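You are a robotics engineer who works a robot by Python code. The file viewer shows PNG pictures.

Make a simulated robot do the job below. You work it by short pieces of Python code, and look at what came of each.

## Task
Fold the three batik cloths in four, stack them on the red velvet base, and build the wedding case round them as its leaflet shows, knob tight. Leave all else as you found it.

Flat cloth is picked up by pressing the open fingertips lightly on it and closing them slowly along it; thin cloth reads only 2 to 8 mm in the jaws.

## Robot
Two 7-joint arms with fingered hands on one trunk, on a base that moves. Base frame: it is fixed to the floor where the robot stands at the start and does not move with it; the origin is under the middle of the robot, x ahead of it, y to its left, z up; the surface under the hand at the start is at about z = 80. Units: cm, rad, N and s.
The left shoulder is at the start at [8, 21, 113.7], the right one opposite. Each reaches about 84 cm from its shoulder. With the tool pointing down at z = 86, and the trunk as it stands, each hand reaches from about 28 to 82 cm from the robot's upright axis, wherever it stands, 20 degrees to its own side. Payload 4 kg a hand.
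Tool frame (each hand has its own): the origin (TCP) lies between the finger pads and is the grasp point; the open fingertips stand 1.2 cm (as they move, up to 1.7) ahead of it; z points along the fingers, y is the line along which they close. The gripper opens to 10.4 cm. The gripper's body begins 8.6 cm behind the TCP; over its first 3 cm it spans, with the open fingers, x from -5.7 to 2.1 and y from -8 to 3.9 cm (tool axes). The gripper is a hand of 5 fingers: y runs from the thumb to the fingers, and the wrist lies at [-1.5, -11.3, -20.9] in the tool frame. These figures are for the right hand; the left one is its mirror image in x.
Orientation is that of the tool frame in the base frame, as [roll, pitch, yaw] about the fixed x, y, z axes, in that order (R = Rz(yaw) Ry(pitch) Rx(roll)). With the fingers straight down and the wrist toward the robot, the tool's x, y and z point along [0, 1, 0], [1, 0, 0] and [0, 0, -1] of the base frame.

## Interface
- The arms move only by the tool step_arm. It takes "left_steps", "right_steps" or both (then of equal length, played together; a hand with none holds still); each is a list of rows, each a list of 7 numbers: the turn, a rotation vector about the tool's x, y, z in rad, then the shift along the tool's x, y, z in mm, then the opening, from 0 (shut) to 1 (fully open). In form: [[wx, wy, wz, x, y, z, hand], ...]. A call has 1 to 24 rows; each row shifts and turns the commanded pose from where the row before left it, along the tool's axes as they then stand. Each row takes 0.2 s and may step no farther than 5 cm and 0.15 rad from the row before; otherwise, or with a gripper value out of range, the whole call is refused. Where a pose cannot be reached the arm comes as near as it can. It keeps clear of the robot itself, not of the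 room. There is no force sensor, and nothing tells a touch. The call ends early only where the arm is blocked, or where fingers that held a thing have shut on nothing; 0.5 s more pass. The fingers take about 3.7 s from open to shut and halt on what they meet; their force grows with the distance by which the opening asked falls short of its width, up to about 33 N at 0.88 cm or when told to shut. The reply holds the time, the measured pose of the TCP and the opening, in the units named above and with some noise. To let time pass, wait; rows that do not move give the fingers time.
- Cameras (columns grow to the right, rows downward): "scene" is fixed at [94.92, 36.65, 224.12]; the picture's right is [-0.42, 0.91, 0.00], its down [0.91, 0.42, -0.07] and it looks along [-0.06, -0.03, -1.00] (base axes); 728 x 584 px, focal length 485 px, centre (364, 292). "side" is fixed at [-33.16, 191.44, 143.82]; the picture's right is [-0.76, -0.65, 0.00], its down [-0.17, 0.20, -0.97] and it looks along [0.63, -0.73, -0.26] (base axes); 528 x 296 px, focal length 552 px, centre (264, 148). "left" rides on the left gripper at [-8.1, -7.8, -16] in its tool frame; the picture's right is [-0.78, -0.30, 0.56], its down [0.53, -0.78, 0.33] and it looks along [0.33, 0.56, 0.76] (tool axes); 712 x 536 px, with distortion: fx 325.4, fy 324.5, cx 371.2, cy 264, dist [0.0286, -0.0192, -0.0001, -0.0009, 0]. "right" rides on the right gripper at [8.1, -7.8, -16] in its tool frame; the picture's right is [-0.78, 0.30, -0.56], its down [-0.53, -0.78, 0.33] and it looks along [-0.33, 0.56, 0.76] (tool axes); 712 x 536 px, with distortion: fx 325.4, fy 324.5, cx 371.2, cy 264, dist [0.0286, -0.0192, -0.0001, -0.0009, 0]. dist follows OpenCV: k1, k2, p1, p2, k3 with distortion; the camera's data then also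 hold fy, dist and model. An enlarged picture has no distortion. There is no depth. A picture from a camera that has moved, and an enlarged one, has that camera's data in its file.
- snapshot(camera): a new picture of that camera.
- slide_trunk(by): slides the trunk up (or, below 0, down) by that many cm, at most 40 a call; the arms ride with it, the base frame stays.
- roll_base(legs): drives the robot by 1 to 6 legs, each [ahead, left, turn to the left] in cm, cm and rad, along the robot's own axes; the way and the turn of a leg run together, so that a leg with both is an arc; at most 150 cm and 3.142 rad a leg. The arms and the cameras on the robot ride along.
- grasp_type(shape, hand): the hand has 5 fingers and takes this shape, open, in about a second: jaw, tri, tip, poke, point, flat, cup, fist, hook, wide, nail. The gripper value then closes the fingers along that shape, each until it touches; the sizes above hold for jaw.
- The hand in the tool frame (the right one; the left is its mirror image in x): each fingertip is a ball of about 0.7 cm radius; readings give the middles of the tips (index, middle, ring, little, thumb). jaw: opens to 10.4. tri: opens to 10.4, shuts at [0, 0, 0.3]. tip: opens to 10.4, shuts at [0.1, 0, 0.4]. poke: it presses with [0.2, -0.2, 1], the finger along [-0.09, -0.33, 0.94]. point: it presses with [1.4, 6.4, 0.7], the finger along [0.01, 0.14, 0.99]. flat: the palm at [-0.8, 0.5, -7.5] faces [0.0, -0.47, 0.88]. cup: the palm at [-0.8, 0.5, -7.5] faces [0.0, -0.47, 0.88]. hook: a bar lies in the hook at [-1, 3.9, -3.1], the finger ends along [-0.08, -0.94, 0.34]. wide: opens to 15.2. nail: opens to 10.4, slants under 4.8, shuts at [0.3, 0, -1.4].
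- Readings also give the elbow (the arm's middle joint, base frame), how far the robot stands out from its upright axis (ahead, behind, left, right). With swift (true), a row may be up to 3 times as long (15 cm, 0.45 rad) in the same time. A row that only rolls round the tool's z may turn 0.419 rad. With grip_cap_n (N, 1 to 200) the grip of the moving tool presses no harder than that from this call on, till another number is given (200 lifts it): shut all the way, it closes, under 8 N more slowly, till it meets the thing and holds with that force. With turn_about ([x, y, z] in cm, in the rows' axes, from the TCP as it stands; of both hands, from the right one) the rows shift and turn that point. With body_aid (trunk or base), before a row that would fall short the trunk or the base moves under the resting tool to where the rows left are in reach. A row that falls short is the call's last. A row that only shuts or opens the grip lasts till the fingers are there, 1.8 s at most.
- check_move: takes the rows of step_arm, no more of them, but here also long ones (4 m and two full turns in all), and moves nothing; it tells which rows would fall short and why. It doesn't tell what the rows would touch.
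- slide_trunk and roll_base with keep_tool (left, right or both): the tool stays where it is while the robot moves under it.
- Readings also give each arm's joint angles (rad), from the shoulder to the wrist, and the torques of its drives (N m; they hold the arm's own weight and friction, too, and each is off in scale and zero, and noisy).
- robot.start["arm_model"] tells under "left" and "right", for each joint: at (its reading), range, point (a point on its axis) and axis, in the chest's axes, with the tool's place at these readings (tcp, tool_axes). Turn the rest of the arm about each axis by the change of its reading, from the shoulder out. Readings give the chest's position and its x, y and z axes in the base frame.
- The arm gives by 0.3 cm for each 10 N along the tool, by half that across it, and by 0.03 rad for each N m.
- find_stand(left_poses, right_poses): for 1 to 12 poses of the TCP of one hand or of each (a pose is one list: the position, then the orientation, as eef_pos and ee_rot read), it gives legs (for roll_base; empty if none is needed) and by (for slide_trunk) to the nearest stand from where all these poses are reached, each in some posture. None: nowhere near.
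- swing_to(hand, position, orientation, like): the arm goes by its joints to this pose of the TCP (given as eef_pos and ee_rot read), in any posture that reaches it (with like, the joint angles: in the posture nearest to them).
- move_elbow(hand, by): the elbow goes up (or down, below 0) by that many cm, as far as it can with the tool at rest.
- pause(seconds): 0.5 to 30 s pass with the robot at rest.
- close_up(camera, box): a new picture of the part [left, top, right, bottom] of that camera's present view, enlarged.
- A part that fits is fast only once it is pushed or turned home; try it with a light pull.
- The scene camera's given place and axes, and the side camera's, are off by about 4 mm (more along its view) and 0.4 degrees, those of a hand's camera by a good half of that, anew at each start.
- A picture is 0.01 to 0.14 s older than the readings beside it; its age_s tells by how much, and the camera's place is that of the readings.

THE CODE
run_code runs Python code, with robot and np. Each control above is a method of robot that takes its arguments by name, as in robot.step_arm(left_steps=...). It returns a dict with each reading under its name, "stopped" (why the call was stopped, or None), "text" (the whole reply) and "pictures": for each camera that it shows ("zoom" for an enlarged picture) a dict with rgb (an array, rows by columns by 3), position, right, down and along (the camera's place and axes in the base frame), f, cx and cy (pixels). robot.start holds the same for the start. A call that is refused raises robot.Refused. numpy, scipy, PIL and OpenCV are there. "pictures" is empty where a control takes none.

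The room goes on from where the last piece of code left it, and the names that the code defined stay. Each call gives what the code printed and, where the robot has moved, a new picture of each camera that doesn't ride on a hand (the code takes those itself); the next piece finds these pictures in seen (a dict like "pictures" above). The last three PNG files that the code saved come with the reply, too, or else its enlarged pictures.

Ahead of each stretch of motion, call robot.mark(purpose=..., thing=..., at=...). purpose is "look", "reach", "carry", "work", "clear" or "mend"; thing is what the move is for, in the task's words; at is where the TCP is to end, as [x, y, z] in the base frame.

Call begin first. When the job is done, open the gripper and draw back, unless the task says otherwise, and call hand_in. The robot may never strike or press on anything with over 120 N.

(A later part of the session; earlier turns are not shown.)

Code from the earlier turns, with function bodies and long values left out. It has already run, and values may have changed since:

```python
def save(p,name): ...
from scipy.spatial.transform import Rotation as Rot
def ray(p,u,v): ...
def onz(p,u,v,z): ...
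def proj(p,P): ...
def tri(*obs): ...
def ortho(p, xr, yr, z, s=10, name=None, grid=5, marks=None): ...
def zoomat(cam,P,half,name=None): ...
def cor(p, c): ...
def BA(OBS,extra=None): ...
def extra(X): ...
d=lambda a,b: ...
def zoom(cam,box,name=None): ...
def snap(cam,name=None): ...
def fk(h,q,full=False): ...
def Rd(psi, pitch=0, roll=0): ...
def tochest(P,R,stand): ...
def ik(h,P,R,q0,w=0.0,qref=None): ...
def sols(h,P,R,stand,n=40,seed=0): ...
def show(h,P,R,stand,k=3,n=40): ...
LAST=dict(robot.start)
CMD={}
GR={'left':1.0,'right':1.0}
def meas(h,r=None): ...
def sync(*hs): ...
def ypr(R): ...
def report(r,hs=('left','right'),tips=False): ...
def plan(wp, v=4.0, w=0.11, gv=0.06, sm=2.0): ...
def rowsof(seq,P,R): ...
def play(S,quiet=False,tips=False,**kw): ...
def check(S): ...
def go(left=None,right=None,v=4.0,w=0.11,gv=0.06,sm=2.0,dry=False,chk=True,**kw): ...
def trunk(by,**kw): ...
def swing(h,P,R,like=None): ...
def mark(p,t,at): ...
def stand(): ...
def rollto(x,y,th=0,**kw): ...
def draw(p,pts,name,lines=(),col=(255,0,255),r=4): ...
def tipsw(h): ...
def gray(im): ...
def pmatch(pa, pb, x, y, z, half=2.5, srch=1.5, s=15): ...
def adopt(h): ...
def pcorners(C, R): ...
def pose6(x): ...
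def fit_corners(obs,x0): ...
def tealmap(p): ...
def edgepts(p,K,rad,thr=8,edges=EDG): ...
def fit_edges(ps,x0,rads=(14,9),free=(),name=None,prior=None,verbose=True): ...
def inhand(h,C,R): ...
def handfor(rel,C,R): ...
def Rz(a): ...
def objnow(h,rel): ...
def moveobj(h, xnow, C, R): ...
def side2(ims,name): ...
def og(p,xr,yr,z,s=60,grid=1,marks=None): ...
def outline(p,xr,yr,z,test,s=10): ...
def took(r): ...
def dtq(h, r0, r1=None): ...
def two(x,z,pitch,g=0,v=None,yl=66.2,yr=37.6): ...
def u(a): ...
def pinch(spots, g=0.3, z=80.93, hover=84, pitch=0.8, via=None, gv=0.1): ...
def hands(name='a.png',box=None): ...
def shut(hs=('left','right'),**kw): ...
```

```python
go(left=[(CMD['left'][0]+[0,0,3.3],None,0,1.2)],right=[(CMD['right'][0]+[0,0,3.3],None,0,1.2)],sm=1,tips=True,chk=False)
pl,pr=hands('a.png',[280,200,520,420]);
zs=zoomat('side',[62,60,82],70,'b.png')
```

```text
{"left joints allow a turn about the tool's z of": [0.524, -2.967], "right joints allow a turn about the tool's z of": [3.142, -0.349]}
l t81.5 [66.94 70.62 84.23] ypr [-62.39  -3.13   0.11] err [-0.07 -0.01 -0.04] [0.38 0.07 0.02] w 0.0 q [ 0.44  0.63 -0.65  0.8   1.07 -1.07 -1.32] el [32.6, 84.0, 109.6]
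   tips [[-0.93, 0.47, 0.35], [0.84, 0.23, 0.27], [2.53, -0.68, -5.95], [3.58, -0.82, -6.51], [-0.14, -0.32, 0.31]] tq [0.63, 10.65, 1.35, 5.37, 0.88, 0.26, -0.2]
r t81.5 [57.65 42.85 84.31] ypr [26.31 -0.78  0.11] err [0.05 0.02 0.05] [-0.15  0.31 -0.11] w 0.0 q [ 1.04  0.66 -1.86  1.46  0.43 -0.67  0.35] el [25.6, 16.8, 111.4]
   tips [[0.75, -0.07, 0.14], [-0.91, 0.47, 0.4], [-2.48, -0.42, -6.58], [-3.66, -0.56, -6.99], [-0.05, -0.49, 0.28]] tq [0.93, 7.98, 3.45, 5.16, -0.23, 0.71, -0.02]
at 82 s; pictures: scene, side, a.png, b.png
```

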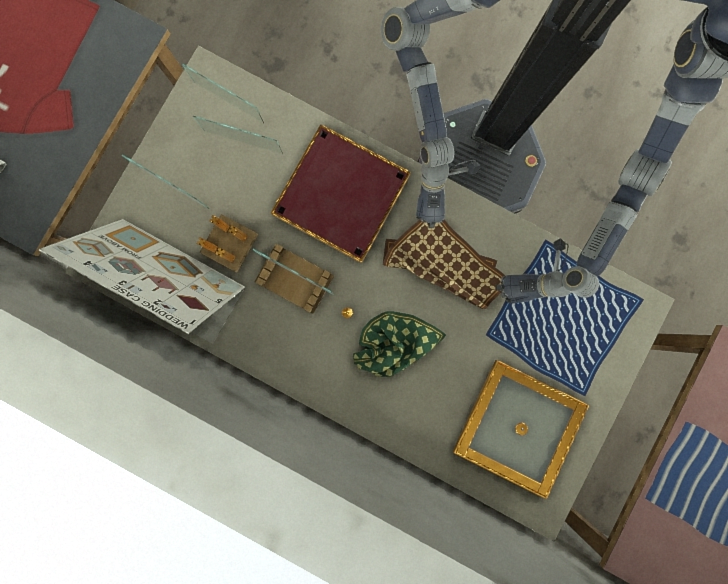

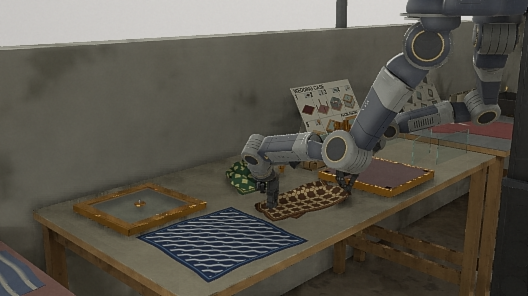

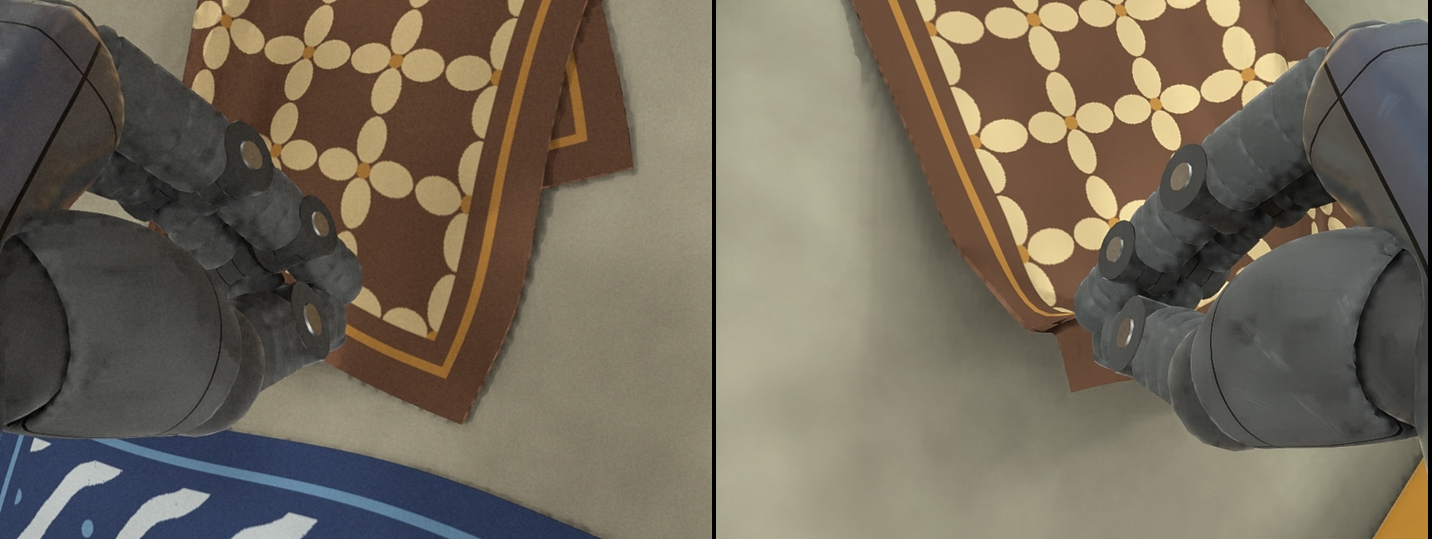

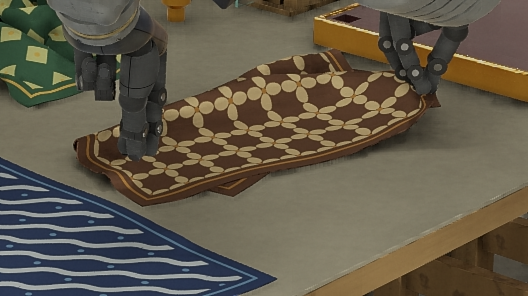

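```python
c=tri((pl,463,423),(zs,143,206)); print(c); c=c[0]
e1=onz(pl,530,260,80.4)-c; e2=onz(pl,330,362,80.4)-c; e1[2]=e2[2]=0; e1/=np.linalg.norm(e1); e2/=np.linalg.norm(e2); d=e1+e2; a=np.degrees(np.arctan2(d[1],d[0])); print(e1,e2,a)
cL=c+4.0*u(a); print(cL)
mark('mend','brown batik cloth, left corner',[cL[0],cL[1],81])
R=Rd(a,2.0)
go(left=[([cL[0],cL[1],83.5],R,0.42,1.0),(None,None,None),([cL[0],cL[1],82.1],R,0.42,0.7),([cL[0],cL[1],80.85],R,0.42,0.6)],sm=1.5,tips=True)
print(tipsw('left'))
zoom('left',[280,200,520,420],'a.png');
```

```text
(array([64.43, 72.75, 80.26]), [0.01, 0.01])
[-0.39 -0.92  0.  ] [ 0.95 -0.33  0.  ] -65.96944686385493
[66.06 69.09 80.26]
{"left joints allow a turn about the tool's z of": [0.349, -2.793]}
l t85.3 [66.11 69.09 81.31] ypr [-65.88  -1.7    0.  ] err [ 0.05 -0.    0.46] [0.28 0.12 0.09] w 4.36 q [ 0.36  0.65 -0.64  0.67  1.1  -1.02 -1.41] el [33.6, 83.0, 109.9]
   tips [[-0.86, 2.89, 0.35], [0.82, 2.85, 0.36], [2.5, -0.68, -5.56], [3.63, -0.84, -6.16], [-0.12, -3.08, 0.37]] tq [0.37, 8.16, -0.14, 2.42, -0.01, 0.53, -0.24]
[[66.51 66.09 81.05]
 [68.03 66.82 81.03]
 [68.05 70.88 86.85]
 [69.01 71.51 87.44]
 [64.75 71.84 80.85]]
at 85 s; pictures: scene, side, a.png
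```

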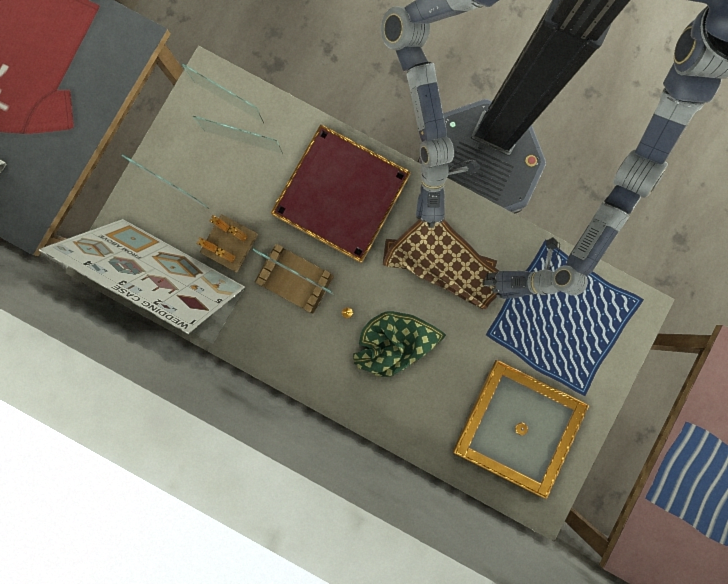

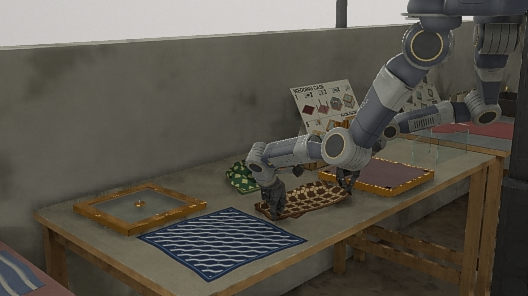

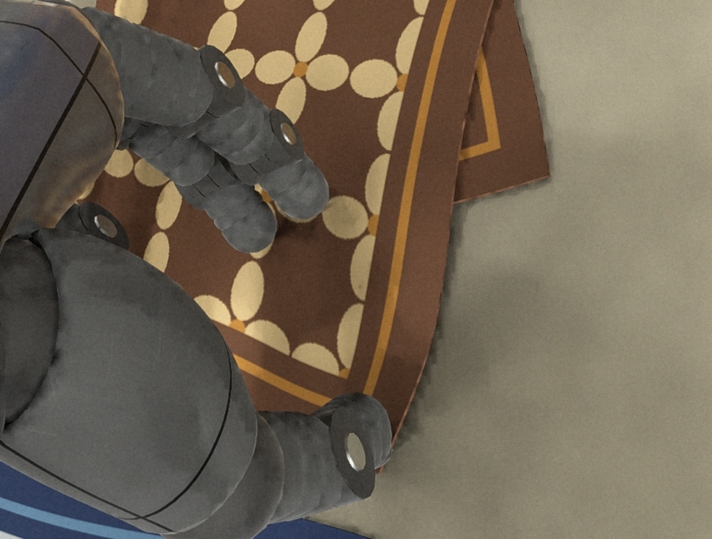

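```python
go(left=[(CMD['left'][0]+[0,0,-0.03],Rd(a,0.7),0.42,0.3)],sm=0,chk=False); print(tipsw('left')[:,2])
shut(['left'])
zoom('left',[280,200,520,420],'a.png');
```

```text
{"left joints allow a turn about the tool's z of": [0.349, -2.618]}
l t86.1 [66.1  69.01 81.28] ypr [-65.88  -0.89   0.11] err [ 0.04 -0.08  0.46] [-0.13 -0.18  0.09] w 4.36 q [ 0.35  0.65 -0.65  0.68  1.09 -1.02 -1.39] el [33.6, 82.9, 109.9]
[80.88 80.92 86.83 87.43 80.94]
{"left joints allow a turn about the tool's z of": [0.349, -2.618]}
l t89.0 [66.15 68.97 81.2 ] ypr [-65.82  -1.01   0.11] err [ 0.09 -0.12  0.38] [-0.23 -0.23  0.15] w 0.0 q [ 0.35  0.65 -0.65  0.68  1.09 -1.02 -1.39] el [33.6, 82.9, 109.9]
   tips [[-0.97, 1.59, 0.27], [1.13, -1.43, -0.45], [2.38, -0.64, -6.04], [3.51, -0.84, -6.59], [-0.17, 1.63, -0.37]] tq [1.48, 8.69, 0.18, 2.39, -0.35, 0.17, -0.34]
at 89 s; pictures: scene, side, a.png
```

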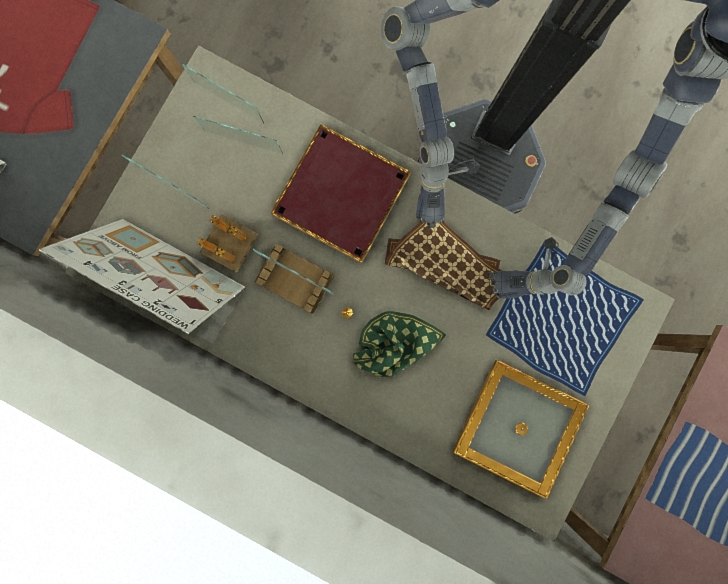

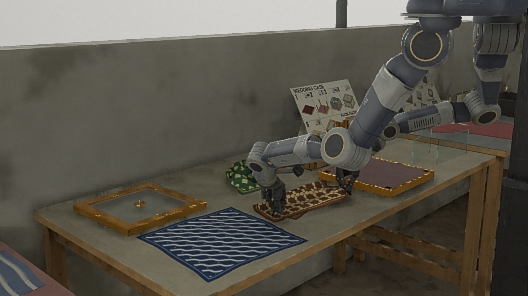

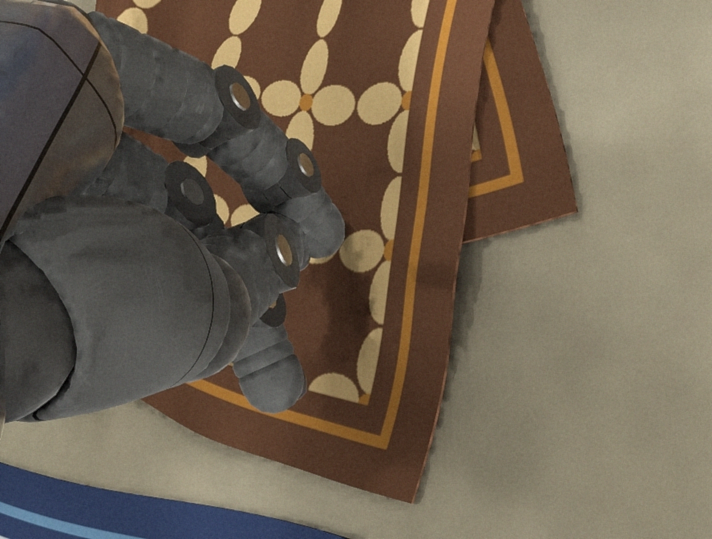

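```python
pl=zoom('left',[280,200,520,420])
def corner(p,c,a,b,z=80.25):
    c=onz(p,*c,z); e=[onz(p,*k,z)-c for k in(a,b)]; e=[k/np.linalg.norm(k) for k in e]; d=e[0]+e[1]
    return c,float(np.degrees(np.arctan2(d[1],d[0])))
c,a=corner(pl,(414,503),(457,300),(200,432)); print(c,a)
cL=c+4.4*u(a); R=Rd(a,1.3)
go(left=[(CMD['left'][0]+[0,0,2],None,0.1,1.5),([cL[0],cL[1],83],R,0.42,1.0)],gv=0.045,sm=1)
go(left=[([cL[0],cL[1],81.8],R,0.42,0.6),([cL[0],cL[1],81.05],R,0.42,0.4)],sm=1,chk=False); print(tipsw('left'))
zoom('left',[280,200,520,420],'a.png');
```

```text
[63.62 73.21 80.25] -58.37352576673552
{"left joints allow a turn about the tool's z of": [0.698, -2.793]}
l t91.7 [65.89 69.49 82.97] ypr [-58.49  -1.12   0.  ] err [-0.04  0.02 -0.03] [ 0.15  0.09 -0.11] w 4.12 q [ 0.43  0.57 -0.65  0.86  0.97 -1.01 -1.2 ] el [31.2, 83.2, 108.6]
{"left joints allow a turn about the tool's z of": [0.524, -2.618]}
l t92.9 [65.92 69.48 81.32] ypr [-58.49  -1.18   0.  ] err [-0.01  0.01  0.27] [ 0.1   0.06 -0.11] w 4.16 q [ 0.4   0.58 -0.64  0.78  1.01 -0.97 -1.25] el [31.7, 82.9, 108.8]
[[66.62 66.57 80.97]
 [68.2  67.5  80.98]
 [67.53 71.48 86.81]
 [68.56 72.27 87.46]
 [64.34 72.05 81.  ]]
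at 93 s; pictures: scene, side, a.png
```

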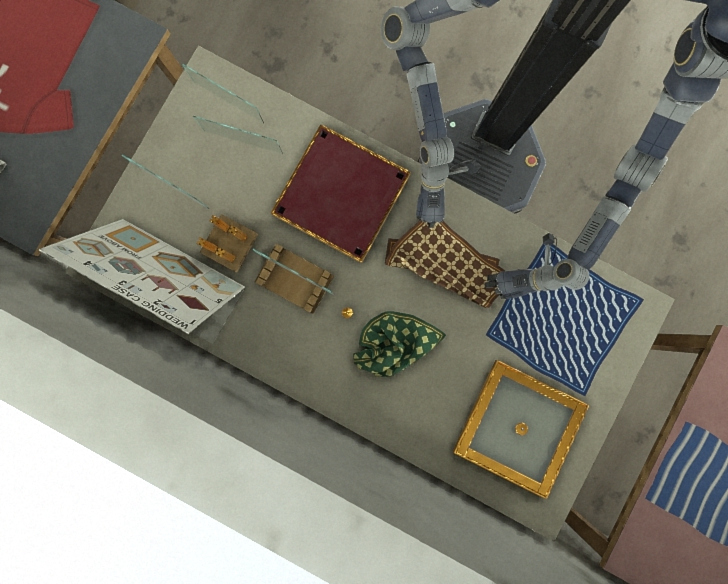

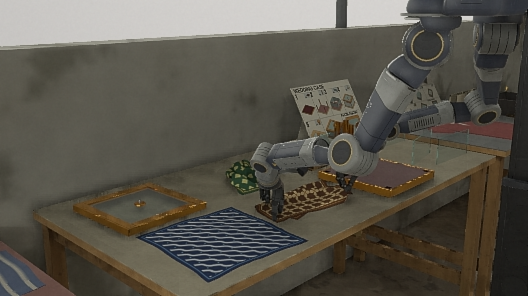

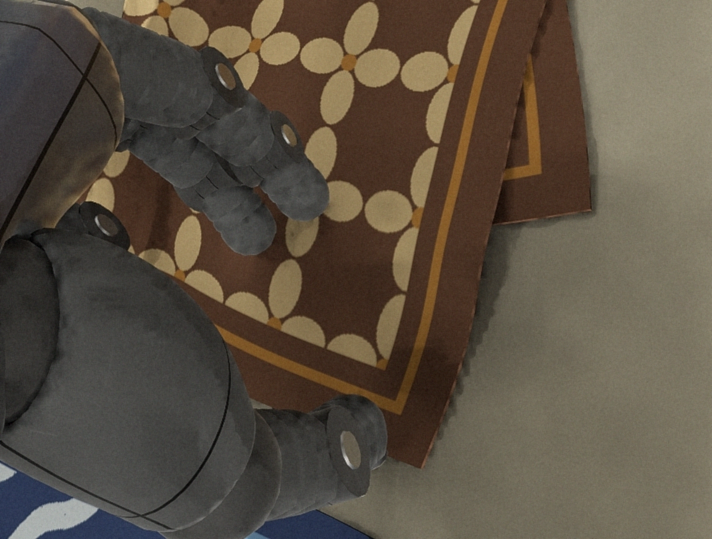

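```python
pl=zoom('left',[280,200,520,420]); t=tipsw('left')
side2([og(pl,(60,72),(63,76),80.25,s=45,marks=t[[0,1,4]])],'a.png'); print(corner(pl,(421,467),(480,290),(260,400)))
```

```text
(array([62.84, 72.64, 80.25]), -57.30784193692559)
at 93 s; pictures: a.png
```

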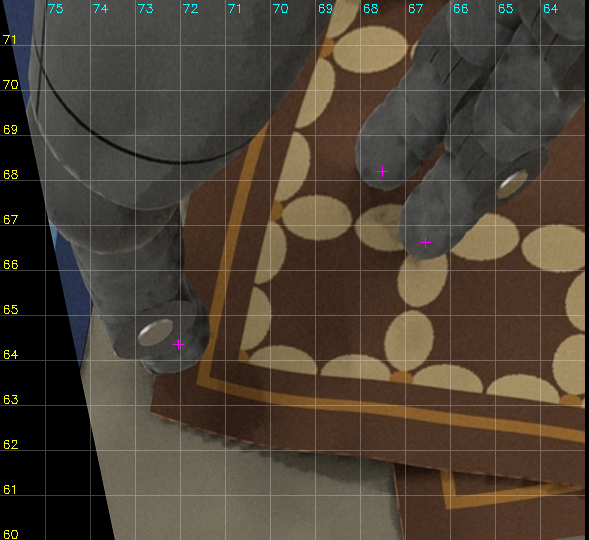

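```python
print(LAST['time'])
P=CMD['left'][0].copy(); R=Rd(-58,2.3); Q=P+[-0.4,-0.7,0]
go(left=[(P+[0,0,0.9],None,None,0.6),(Q+[0,0,0.9],R,None,0.6),(Q+[0,0,-0.02],R,None,0.4)],sm=1,chk=False); print(tipsw('left'))
def creep(hs,g1,fwd=0.5,gv=0.04,dz=0):
    # close to g1 in small steps while the hand follows, so that mainly the thumb travels
    wp={}
    for h in hs:
        P,R=CMD[h]; d=R[:,1].copy(); d[2]=0; d/=np.linalg.norm(d)
        wp[h]=[(P+d*fwd*(GR[h]-g1)*10.4/2+[0,0,dz],None,g1)]
    try: go(**wp,gv=gv,sm=0,tips=True,chk=False)
    except RuntimeError: pass
creep(['left'],0.18,fwd=0.6)
zoom('left',[280,200,520,420],'a.png');
```

```text
92.9
{"left joints allow a turn about the tool's z of": [0.698, -2.618]}
l t94.5 [65.51 68.77 81.36] ypr [-58.08  -1.81  -0.11] err [-0.02  0.    0.33] [ 0.35  0.36 -0.09] w 4.32 q [ 0.4   0.56 -0.64  0.81  1.   -0.96 -1.24] el [31.1, 82.7, 108.5]
[[66.28 65.85 81.07]
 [67.81 66.81 81.05]
 [67.09 70.84 86.84]
 [68.11 71.64 87.48]
 [63.92 71.32 81.  ]]
{"left joints allow a turn about the tool's z of": [0.524, -2.618]}
l t96.2 [66.   68.12 81.31] ypr [-58.08  -2.38  -0.11] err [ 0.08 -0.01  0.28] [-0.13  0.05 -0.09] w 1.68 q [ 0.37  0.57 -0.63  0.79  1.02 -0.95 -1.24] el [31.6, 82.5, 108.6]
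   tips [[-0.87, 1.59, 0.39], [0.9, 1.61, 0.41], [2.42, -0.68, -5.66], [3.63, -0.83, -6.18], [0.01, -1.64, 0.34]] tq [0.55, 7.65, -0.09, 3.4, -0.02, 0.13, -0.15]
at 96 s; pictures: scene, side, a.png
```

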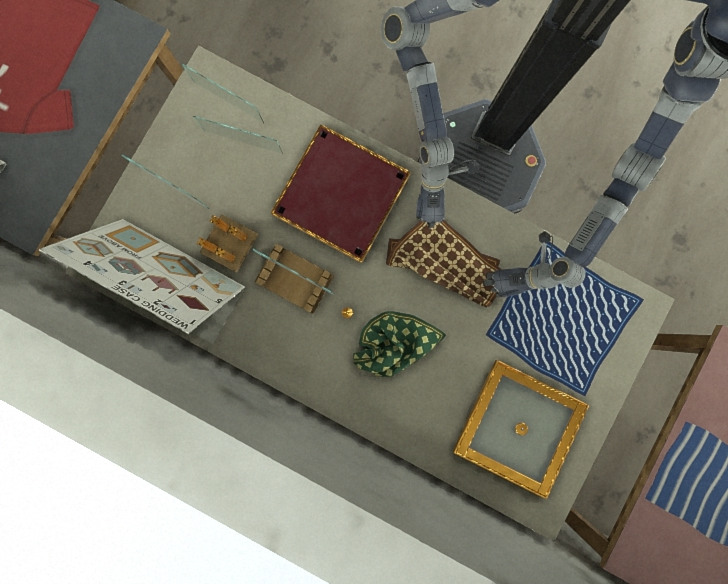

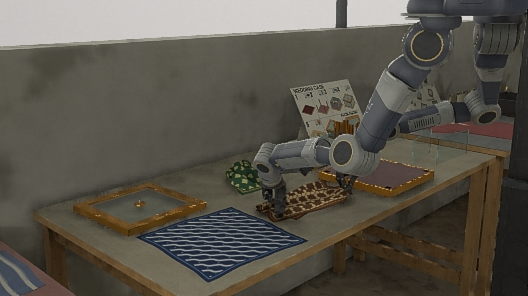

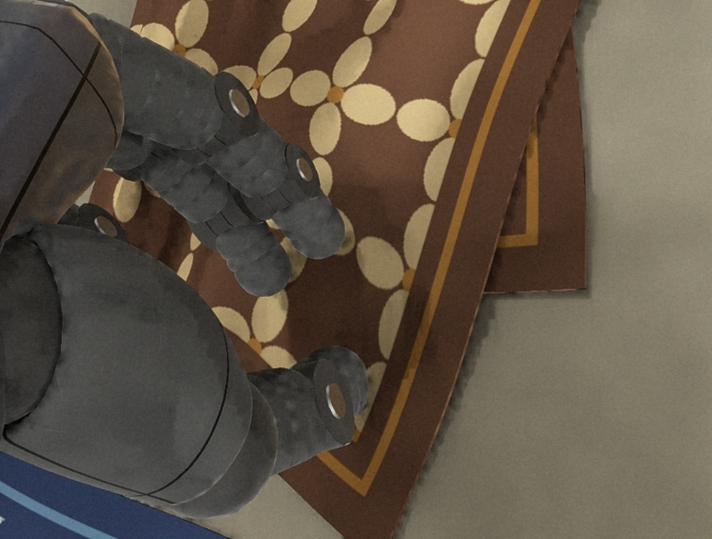

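```python
P=CMD['left'][0].copy()
go(left=[(P+[0,0,1.8],None,None,1.0),(P+[0,0,2.2],Rd(-55,4.5),0.5,1.0)],gv=0.05,sm=1,chk=False)
pl=zoom('left',[280,200,520,420],'b.png'); t=tipsw('left')
side2([og(pl,(59,72),(62,76),80.25,s=45,marks=t[[0,1,4]])],'a.png')
```

```text
{"left joints allow a turn about the tool's z of": [0.873, -2.793]}
l t99.2 [65.85 68.18 83.17] ypr [-54.89  -4.22   0.11] err [-0.07  0.05 -0.06] [0.3  0.07 0.12] w 5.12 q [ 0.44  0.52 -0.67  0.92  0.98 -0.95 -1.15] el [29.9, 82.9, 107.9]
at 99 s; pictures: scene, side, b.png, a.png
```

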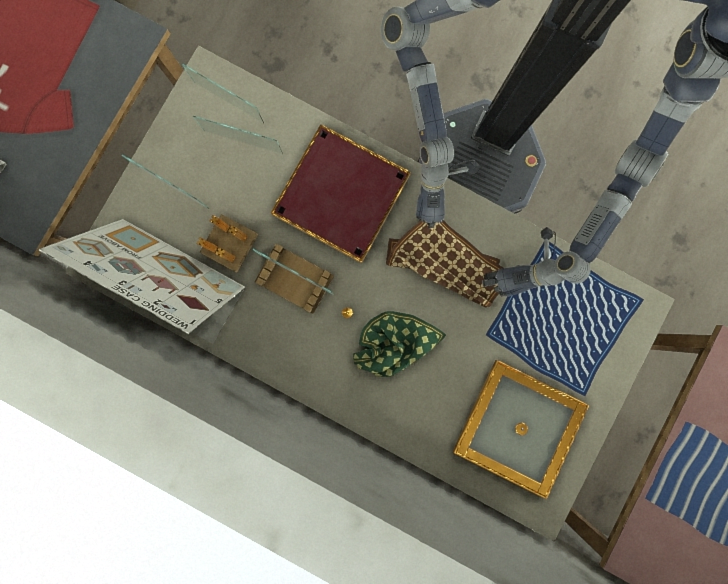

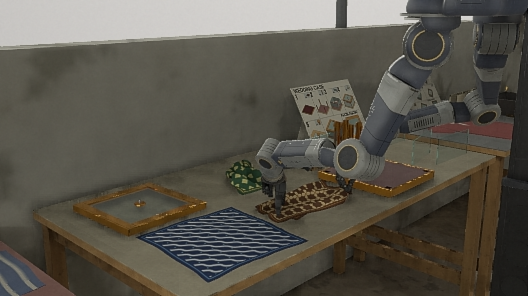

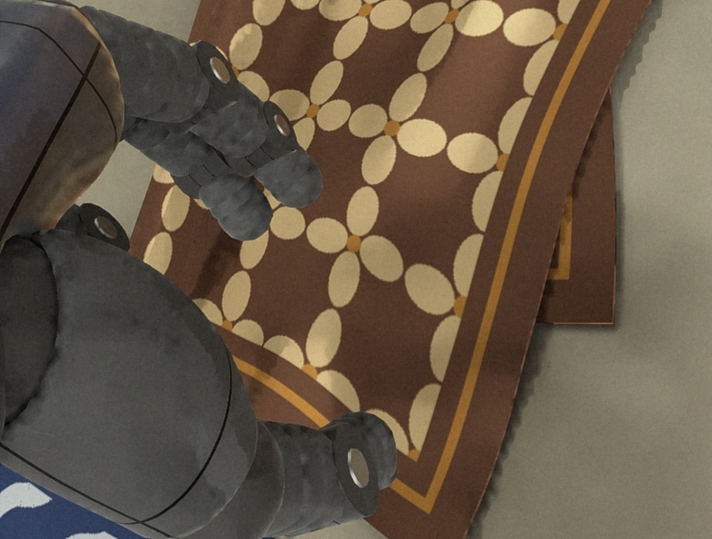

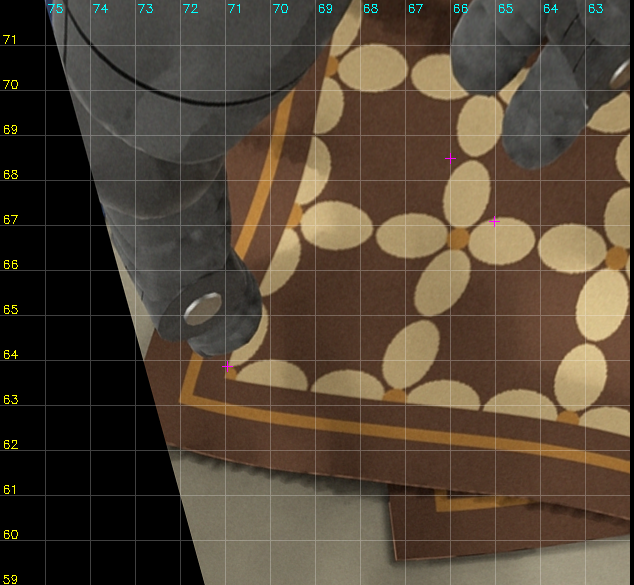

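```python
Q=CMD['left'][0]+[-0.55,0.9,0]
go(left=[([Q[0],Q[1],82.1],None,None,0.8),([Q[0],Q[1],81.17],None,None,0.4)],sm=1,chk=False); print(tipsw('left')[[0,1,4]])
creep(['left'],0.2,fwd=0.7,dz=-0.08)
zoom('left',[280,200,520,420],'a.png');
```

```text
{"left joints allow a turn about the tool's z of": [0.698, -2.793]}
l t100.8 [65.35 69.11 81.48] ypr [-54.83  -3.99   0.11] err [-0.02  0.08  0.31] [0.49 0.2  0.18] w 5.16 q [ 0.45  0.52 -0.66  0.86  1.01 -0.93 -1.22] el [29.7, 82.9, 107.9]
[[66.6  65.96 81.27]
 [67.99 66.93 81.28]
 [63.27 71.91 80.93]]
{"left joints allow a turn about the tool's z of": [0.698, -2.618]}
l t102.9 [65.99 68.15 81.14] ypr [-54.88  -4.22  -0.  ] err [-0.01  0.01  0.05] [0.23 0.16 0.12] w 1.36 q [ 0.41  0.53 -0.65  0.82  1.03 -0.9  -1.22] el [30.5, 82.6, 108.1]
   tips [[-0.74, 1.03, 0.24], [0.91, 0.98, 0.14], [2.57, -0.57, -6.45], [3.58, -0.58, -7.05], [-0.14, -0.71, -0.02]] tq [0.44, 8.98, 0.6, 5.27, 0.46, 0.23, -0.17]
at 103 s; pictures: scene, side, a.png
```

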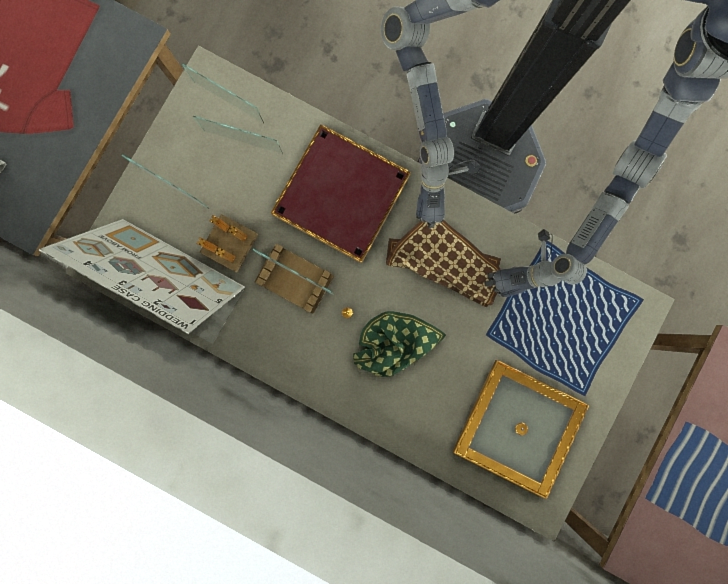

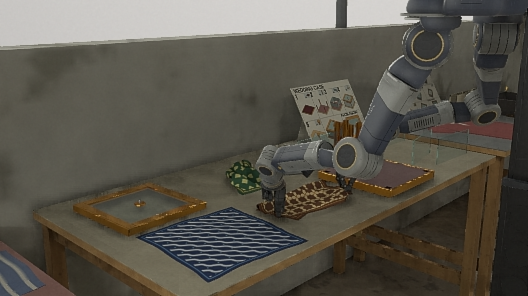

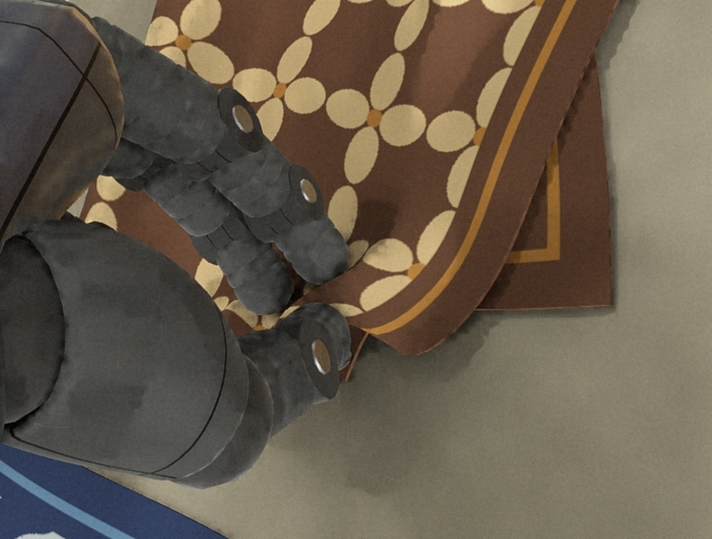

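```python
shut(['left'])
go(left=[(CMD['left'][0]+[0,0,3.3],None,0,1.2)],sm=1,tips=True,chk=False)
hands('a.png',[280,200,520,420]);
zs=zoomat('side',[62,60,82],70,'b.png')
```

```text
{"left joints allow a turn about the tool's z of": [0.698, -2.618]}
l t104.2 [65.94 68.08 81.21] ypr [-54.99  -4.33   0.  ] err [-0.06 -0.06  0.12] [0.14 0.1  0.01] w 0.64 q [ 0.41  0.53 -0.65  0.83  1.03 -0.9  -1.22] el [30.5, 82.6, 108.1]
   tips [[-0.37, 1.0, 0.31], [0.79, 0.57, 0.26], [2.53, -0.46, -6.36], [3.64, -0.62, -6.87], [0.09, -0.38, 0.01]] tq [0.61, 9.23, 0.57, 3.98, 0.29, 0.16, -0.21]
{"left joints allow a turn about the tool's z of": [0.873, -2.793]}
l t105.7 [65.91 68.13 84.3 ] ypr [-54.88  -4.22  -0.  ] err [-0.09 -0.01 -0.09] [0.23 0.16 0.12] w 0.04 q [ 0.45  0.52 -0.66  0.96  0.96 -0.98 -1.12] el [29.8, 82.9, 107.9]
   tips [[-0.89, 0.59, 0.24], [0.89, 0.58, 0.16], [2.6, -0.35, -6.47], [3.71, -0.6, -7.12], [0.06, -0.34, 0.12]] tq [0.57, 10.41, 1.21, 5.49, 0.71, 0.47, -0.2]
at 106 s; pictures: scene, side, a.png, b.png
```

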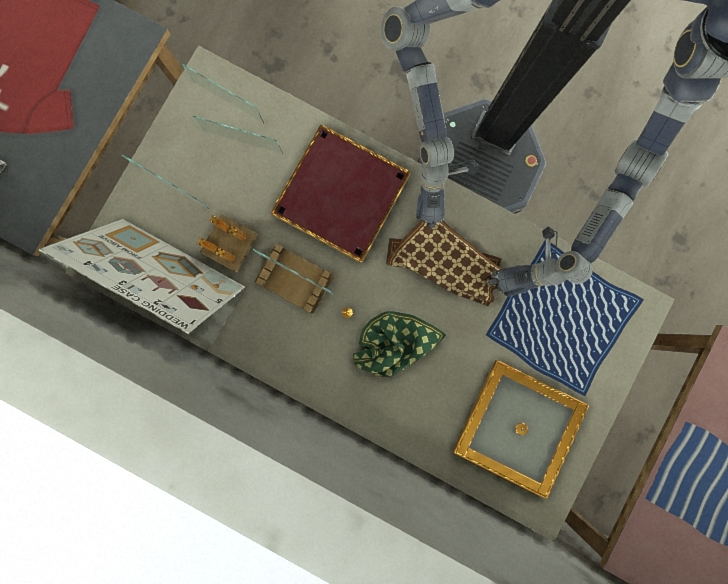

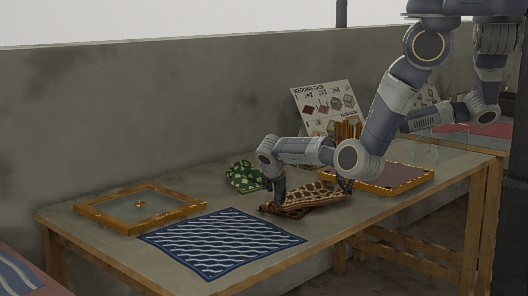

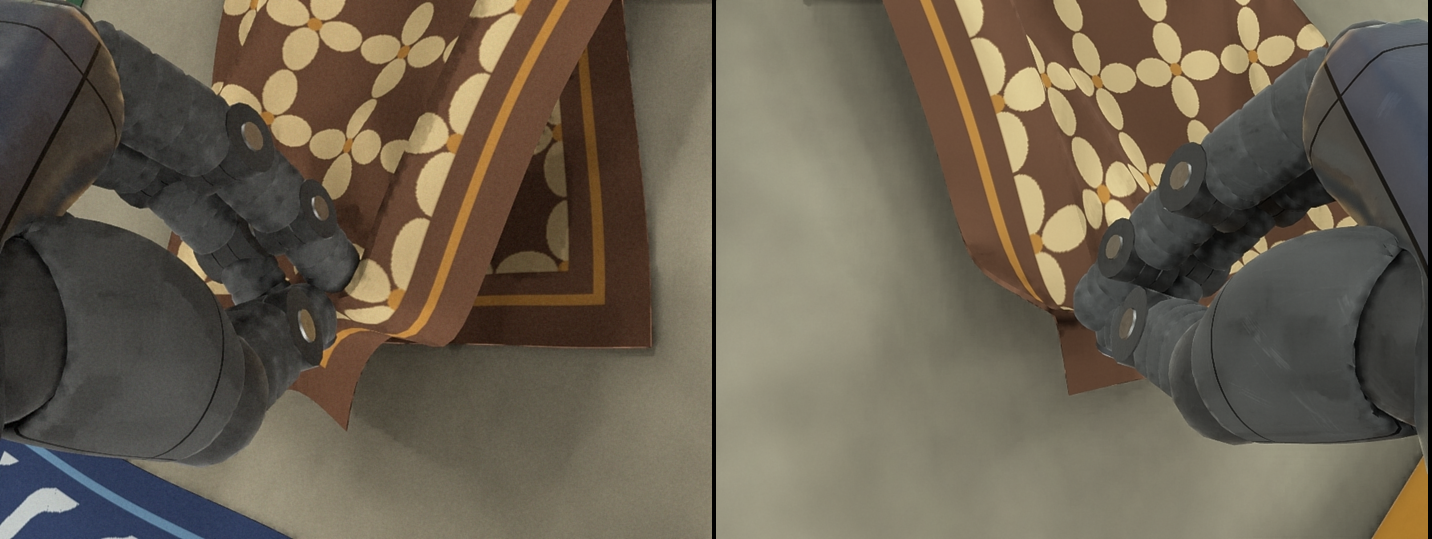

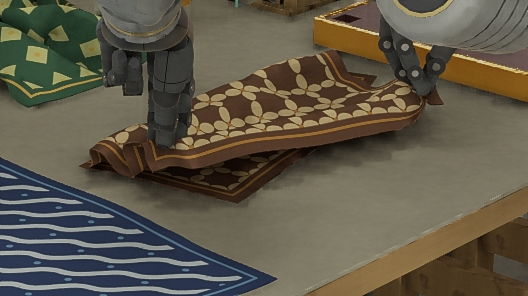

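```python
def Ry(a): return Rot.from_euler('y',a,degrees=True).as_matrix()
def pair(x,z,tilt=0,g=0,v=None,yc=53.0,half=13.3,psi=45,yaw=-2):
    # both hands side by side; tilt>0 points the fingers ahead
    Z=Rz(yaw); c=np.array([x,yc,z])
    return (c+Z@[0,half,0],Z@Ry(-tilt)@Rd(-psi,2),g,v),(c-Z@[0,half,0],Z@Ry(-tilt)@Rd(psi,2),g,v)
def gop(W,**kw): return go(left=[w[0] for w in W],right=[w[1] for w in W],**kw)
W=[pair(62,93,3,v=2,yc=54.5,yaw=-11),pair(62,113.5,18,v=2.5,yc=52.5)]
mark('work','brown batik cloth, first fold',W[-1][1][0])
gop(W,tips=True)
hands('a.png'); zs=zoomat('side',[62,53,97],100,'b.png')
```

```text
{"left joints allow a turn about the tool's z of": [3.142, -4.189], "right joints allow a turn about the tool's z of": [1.571, -3.316]}
l t109.1 [ 62.52  65.68 113.46] ypr [-48.68 -14.12  12.89] err [ 0.06 -0.11 -0.04] [0.23 0.41 0.18] w 0.04 q [ 0.51  0.58 -0.64  1.92  0.65 -1.44 -0.44] el [30.8, 84.3, 108.7]
   tips [[-1.0, 0.6, 0.25], [0.89, 0.36, 0.24], [2.6, -0.35, -6.47], [3.71, -0.6, -7.12], [0.03, -0.08, 0.09]] tq [1.0, 7.89, 1.86, 3.7, 0.1, 1.02, -0.25]
r t109.1 [ 61.62  39.24 113.52] ypr [ 44.58 -14.3  -12.78] err [0.08 0.03 0.02] [-0.01  0.38 -0.25] w 0.0 q [ 1.11  1.28 -1.53  1.96  1.03 -0.83  0.08] el [28.7, 7.4, 126.1]
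   tips [[0.8, 0.01, 0.31], [-0.93, 0.4, 0.48], [-2.48, -0.42, -6.58], [-3.66, -0.56, -6.99], [-0.07, 0.08, 0.08]] tq [1.38, 11.08, 5.25, 1.22, -0.46, 0.81, -0.1]
at 111 s; pictures: scene, side, a.png, b.png
```

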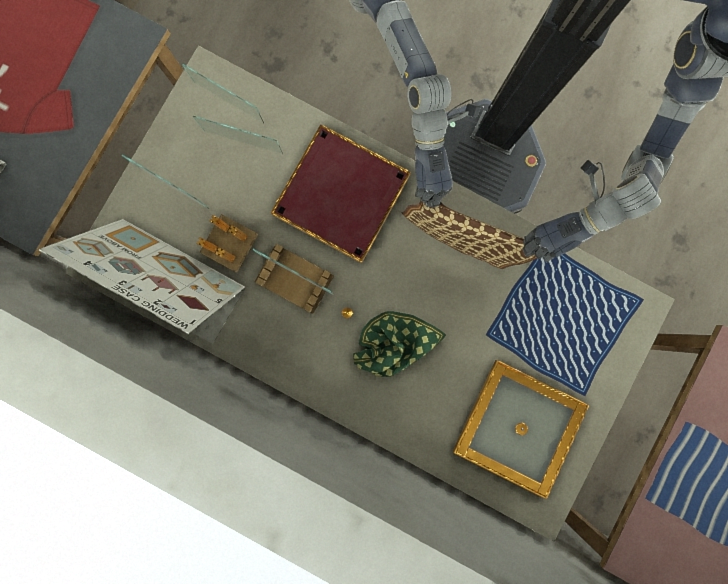

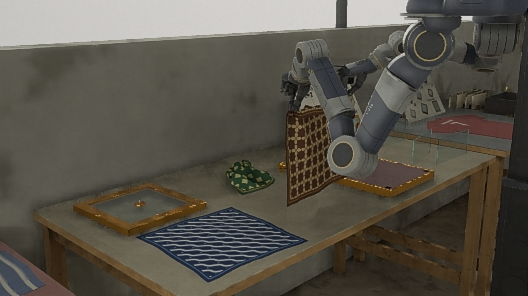

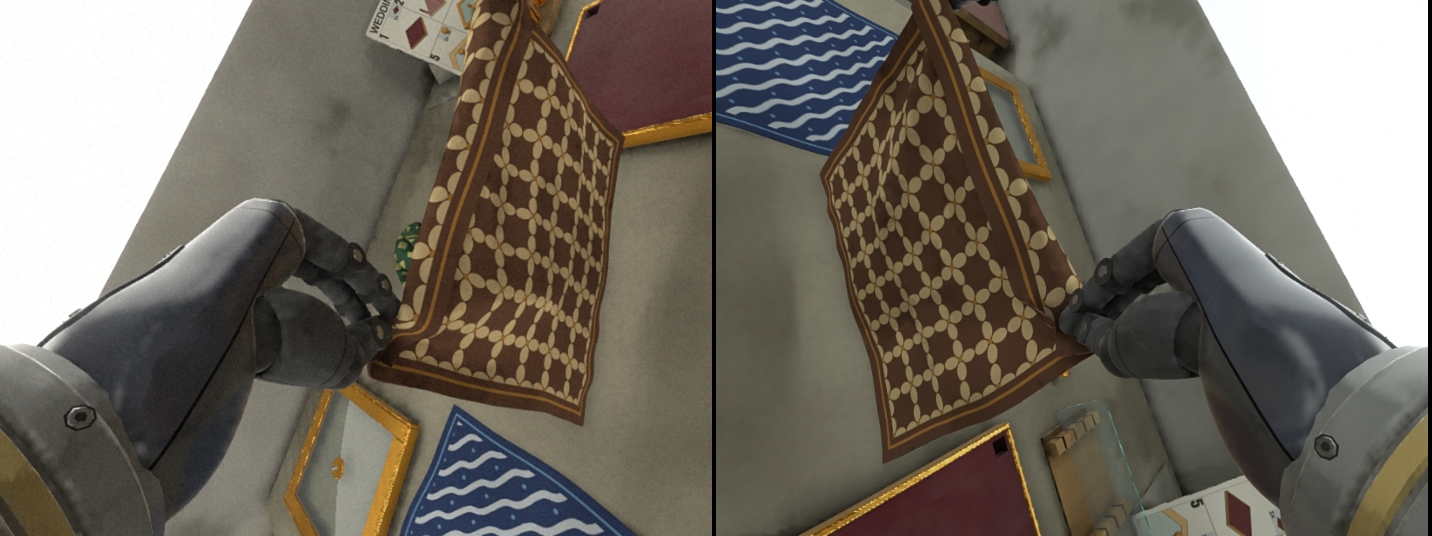

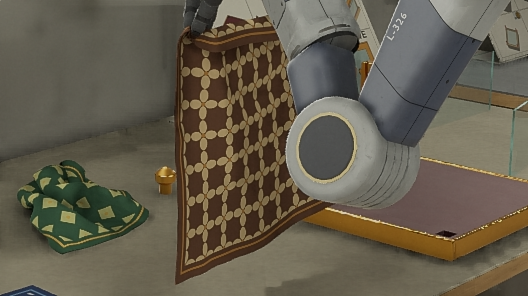

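```python
pl,pr=snap('left'),snap('right')
print('BL',tri((pl,583,424),(pr,105,177),(zs,176,286)),'BR',tri((pl,625,138),(pr,168,462)))
```

```text
BL (array([63.67, 67.61, 83.4 ]), [0.39, 0.37, 0.03]) BR (array([62.39, 33.89, 86.08]), [1.26, 1.26])
at 112 s; pictures: none, as the robot has not moved
```

```python
pl,pr=hands('a.png'); zc=zoomat('scene',[62,52,95],90,'b.png')
```

```text
at 112 s; pictures: a.png, b.png
```

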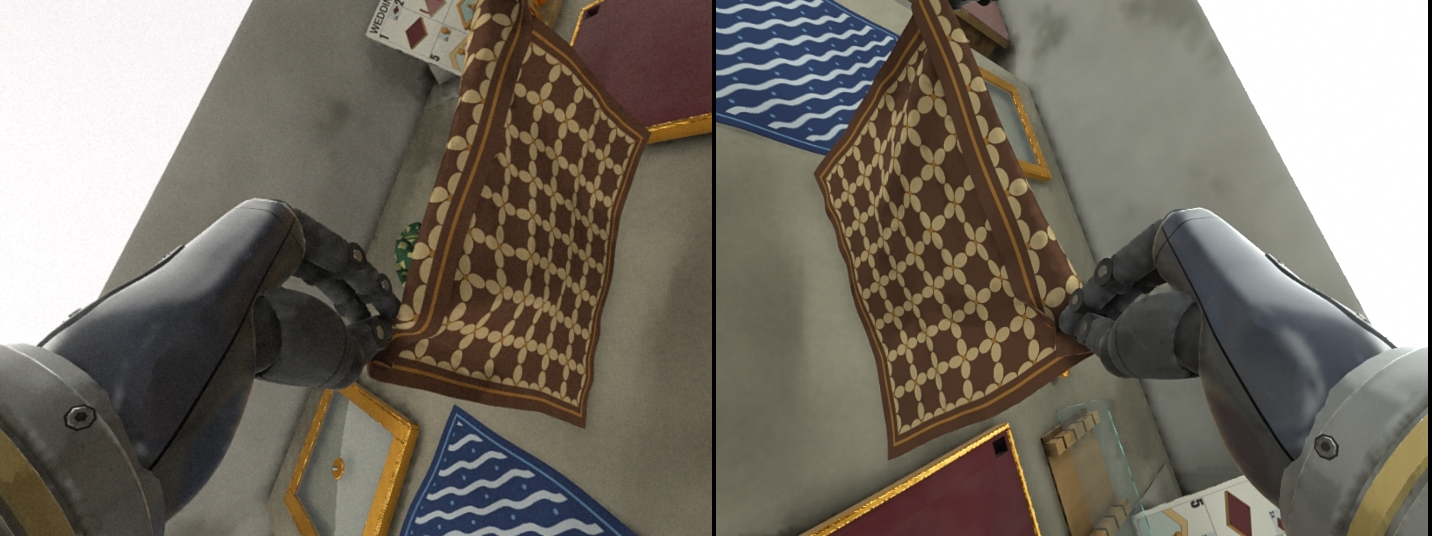

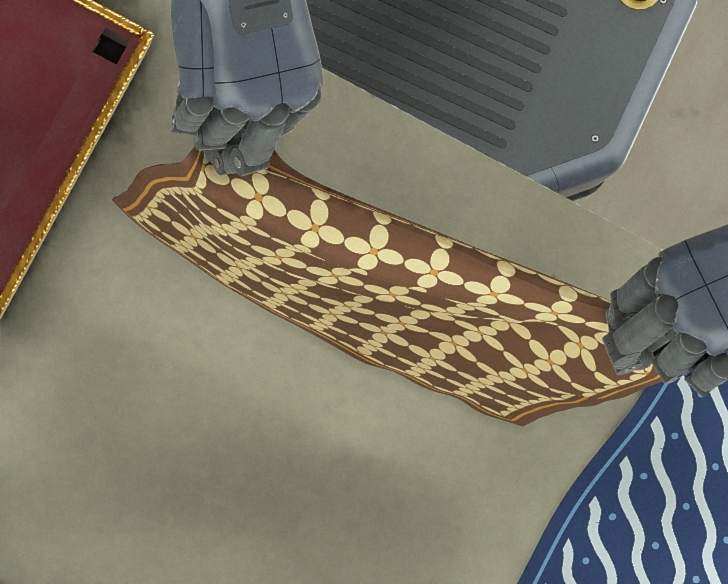

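```python
print('BL',tri((pl,586,428),(pr,99,173),(zc,523,426)),'BR',tri((pl,648,133),(pr,173,459),(zc,112,200)))
W=[pair(52,113.5,18,v=1.3),pair(54,110.5,16,v=1.3),pair(75,92,0,v=2.0)]
gop(W,sm=3)
pl,pr=hands('a.png'); zc=zoomat('scene',[62,52,82],90,'b.png')
```

```text
BL (array([63.11, 67.89, 83.72]), [0.29, 0.3, 0.03]) BR (array([61.35, 33.97, 86.42]), [0.02, 0.03, 0.02])
{"left joints allow a turn about the tool's z of": [3.491, -1.745], "right joints allow a turn about the tool's z of": [1.571, -3.491]}
{"left joints allow a turn about the tool's z of": [0.524, -2.094], "right joints allow a turn about the tool's z of": [0.175, -0.524]}
l t118.7 [75.52 66.25 91.92] ypr [-47.03  -1.7    0.11] err [ 0.06 -0.04 -0.08] [ 0.3   0.12 -0.03] w 0.0 q [ 0.23  0.84 -0.61  0.74  0.92 -0.97 -0.82] el [38.6, 81.9, 113.5]
r t118.7 [74.61 39.66 91.84] ypr [42.92 -1.81  0.11] err [ 0.07 -0.05 -0.16] [-0.05  0.22 -0.07] w 0.0 q [ 0.52  1.07 -1.49  0.81  1.55 -0.69 -0.66] el [39.6, 19.2, 120.2]
at 119 s; pictures: scene, side, a.png, b.png
```

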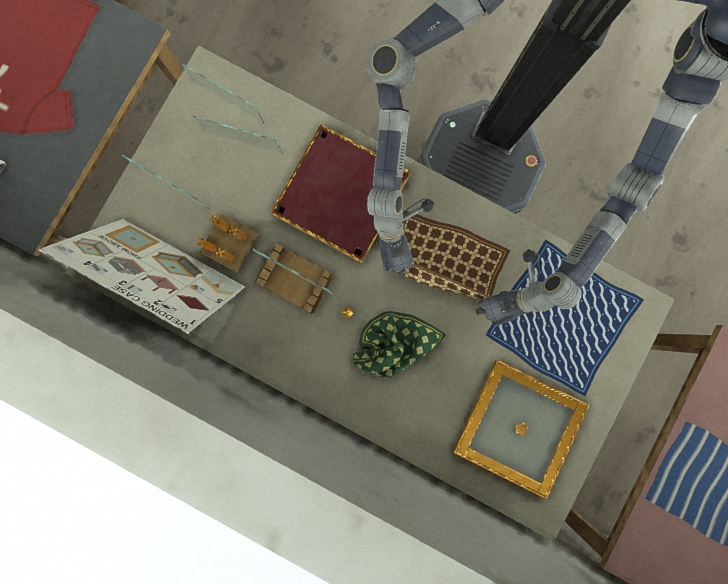

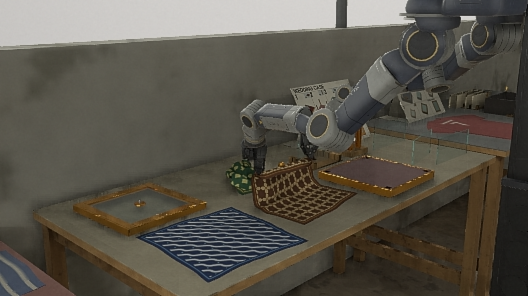

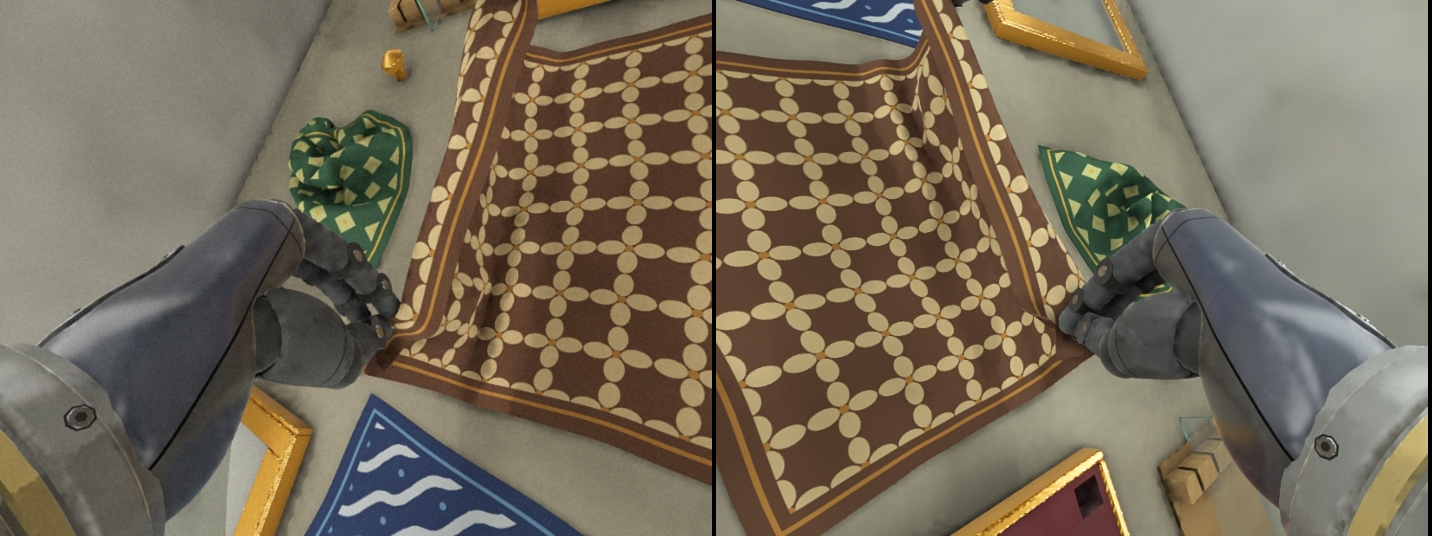

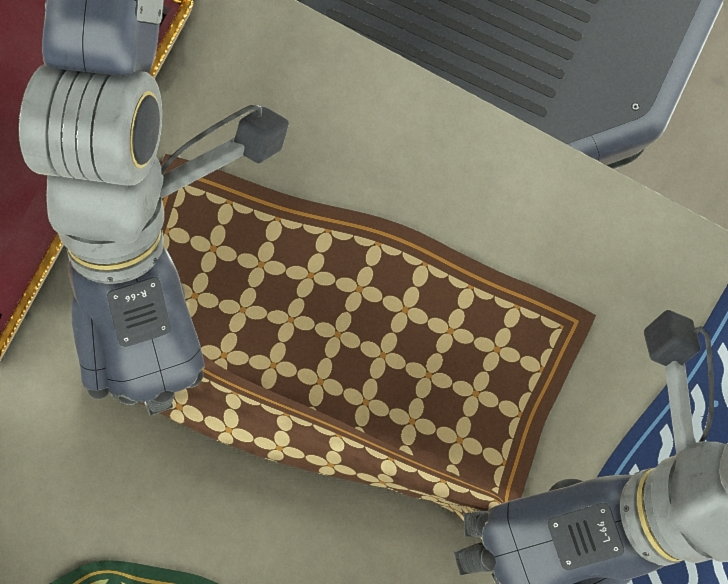

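```python
tL=onz(zc,596,316,80.2); tR=onz(pr,56,560,80.2); print(tL,onz(zc,166,152,80.2))
side2([og(zc,(48,80),(30,74),80.25,s=20,grid=2)],'a.png')
```

```text
[55.92 68.55 80.2 ] [58.29 34.28 80.2 ]
at 119 s; pictures: a.png
```

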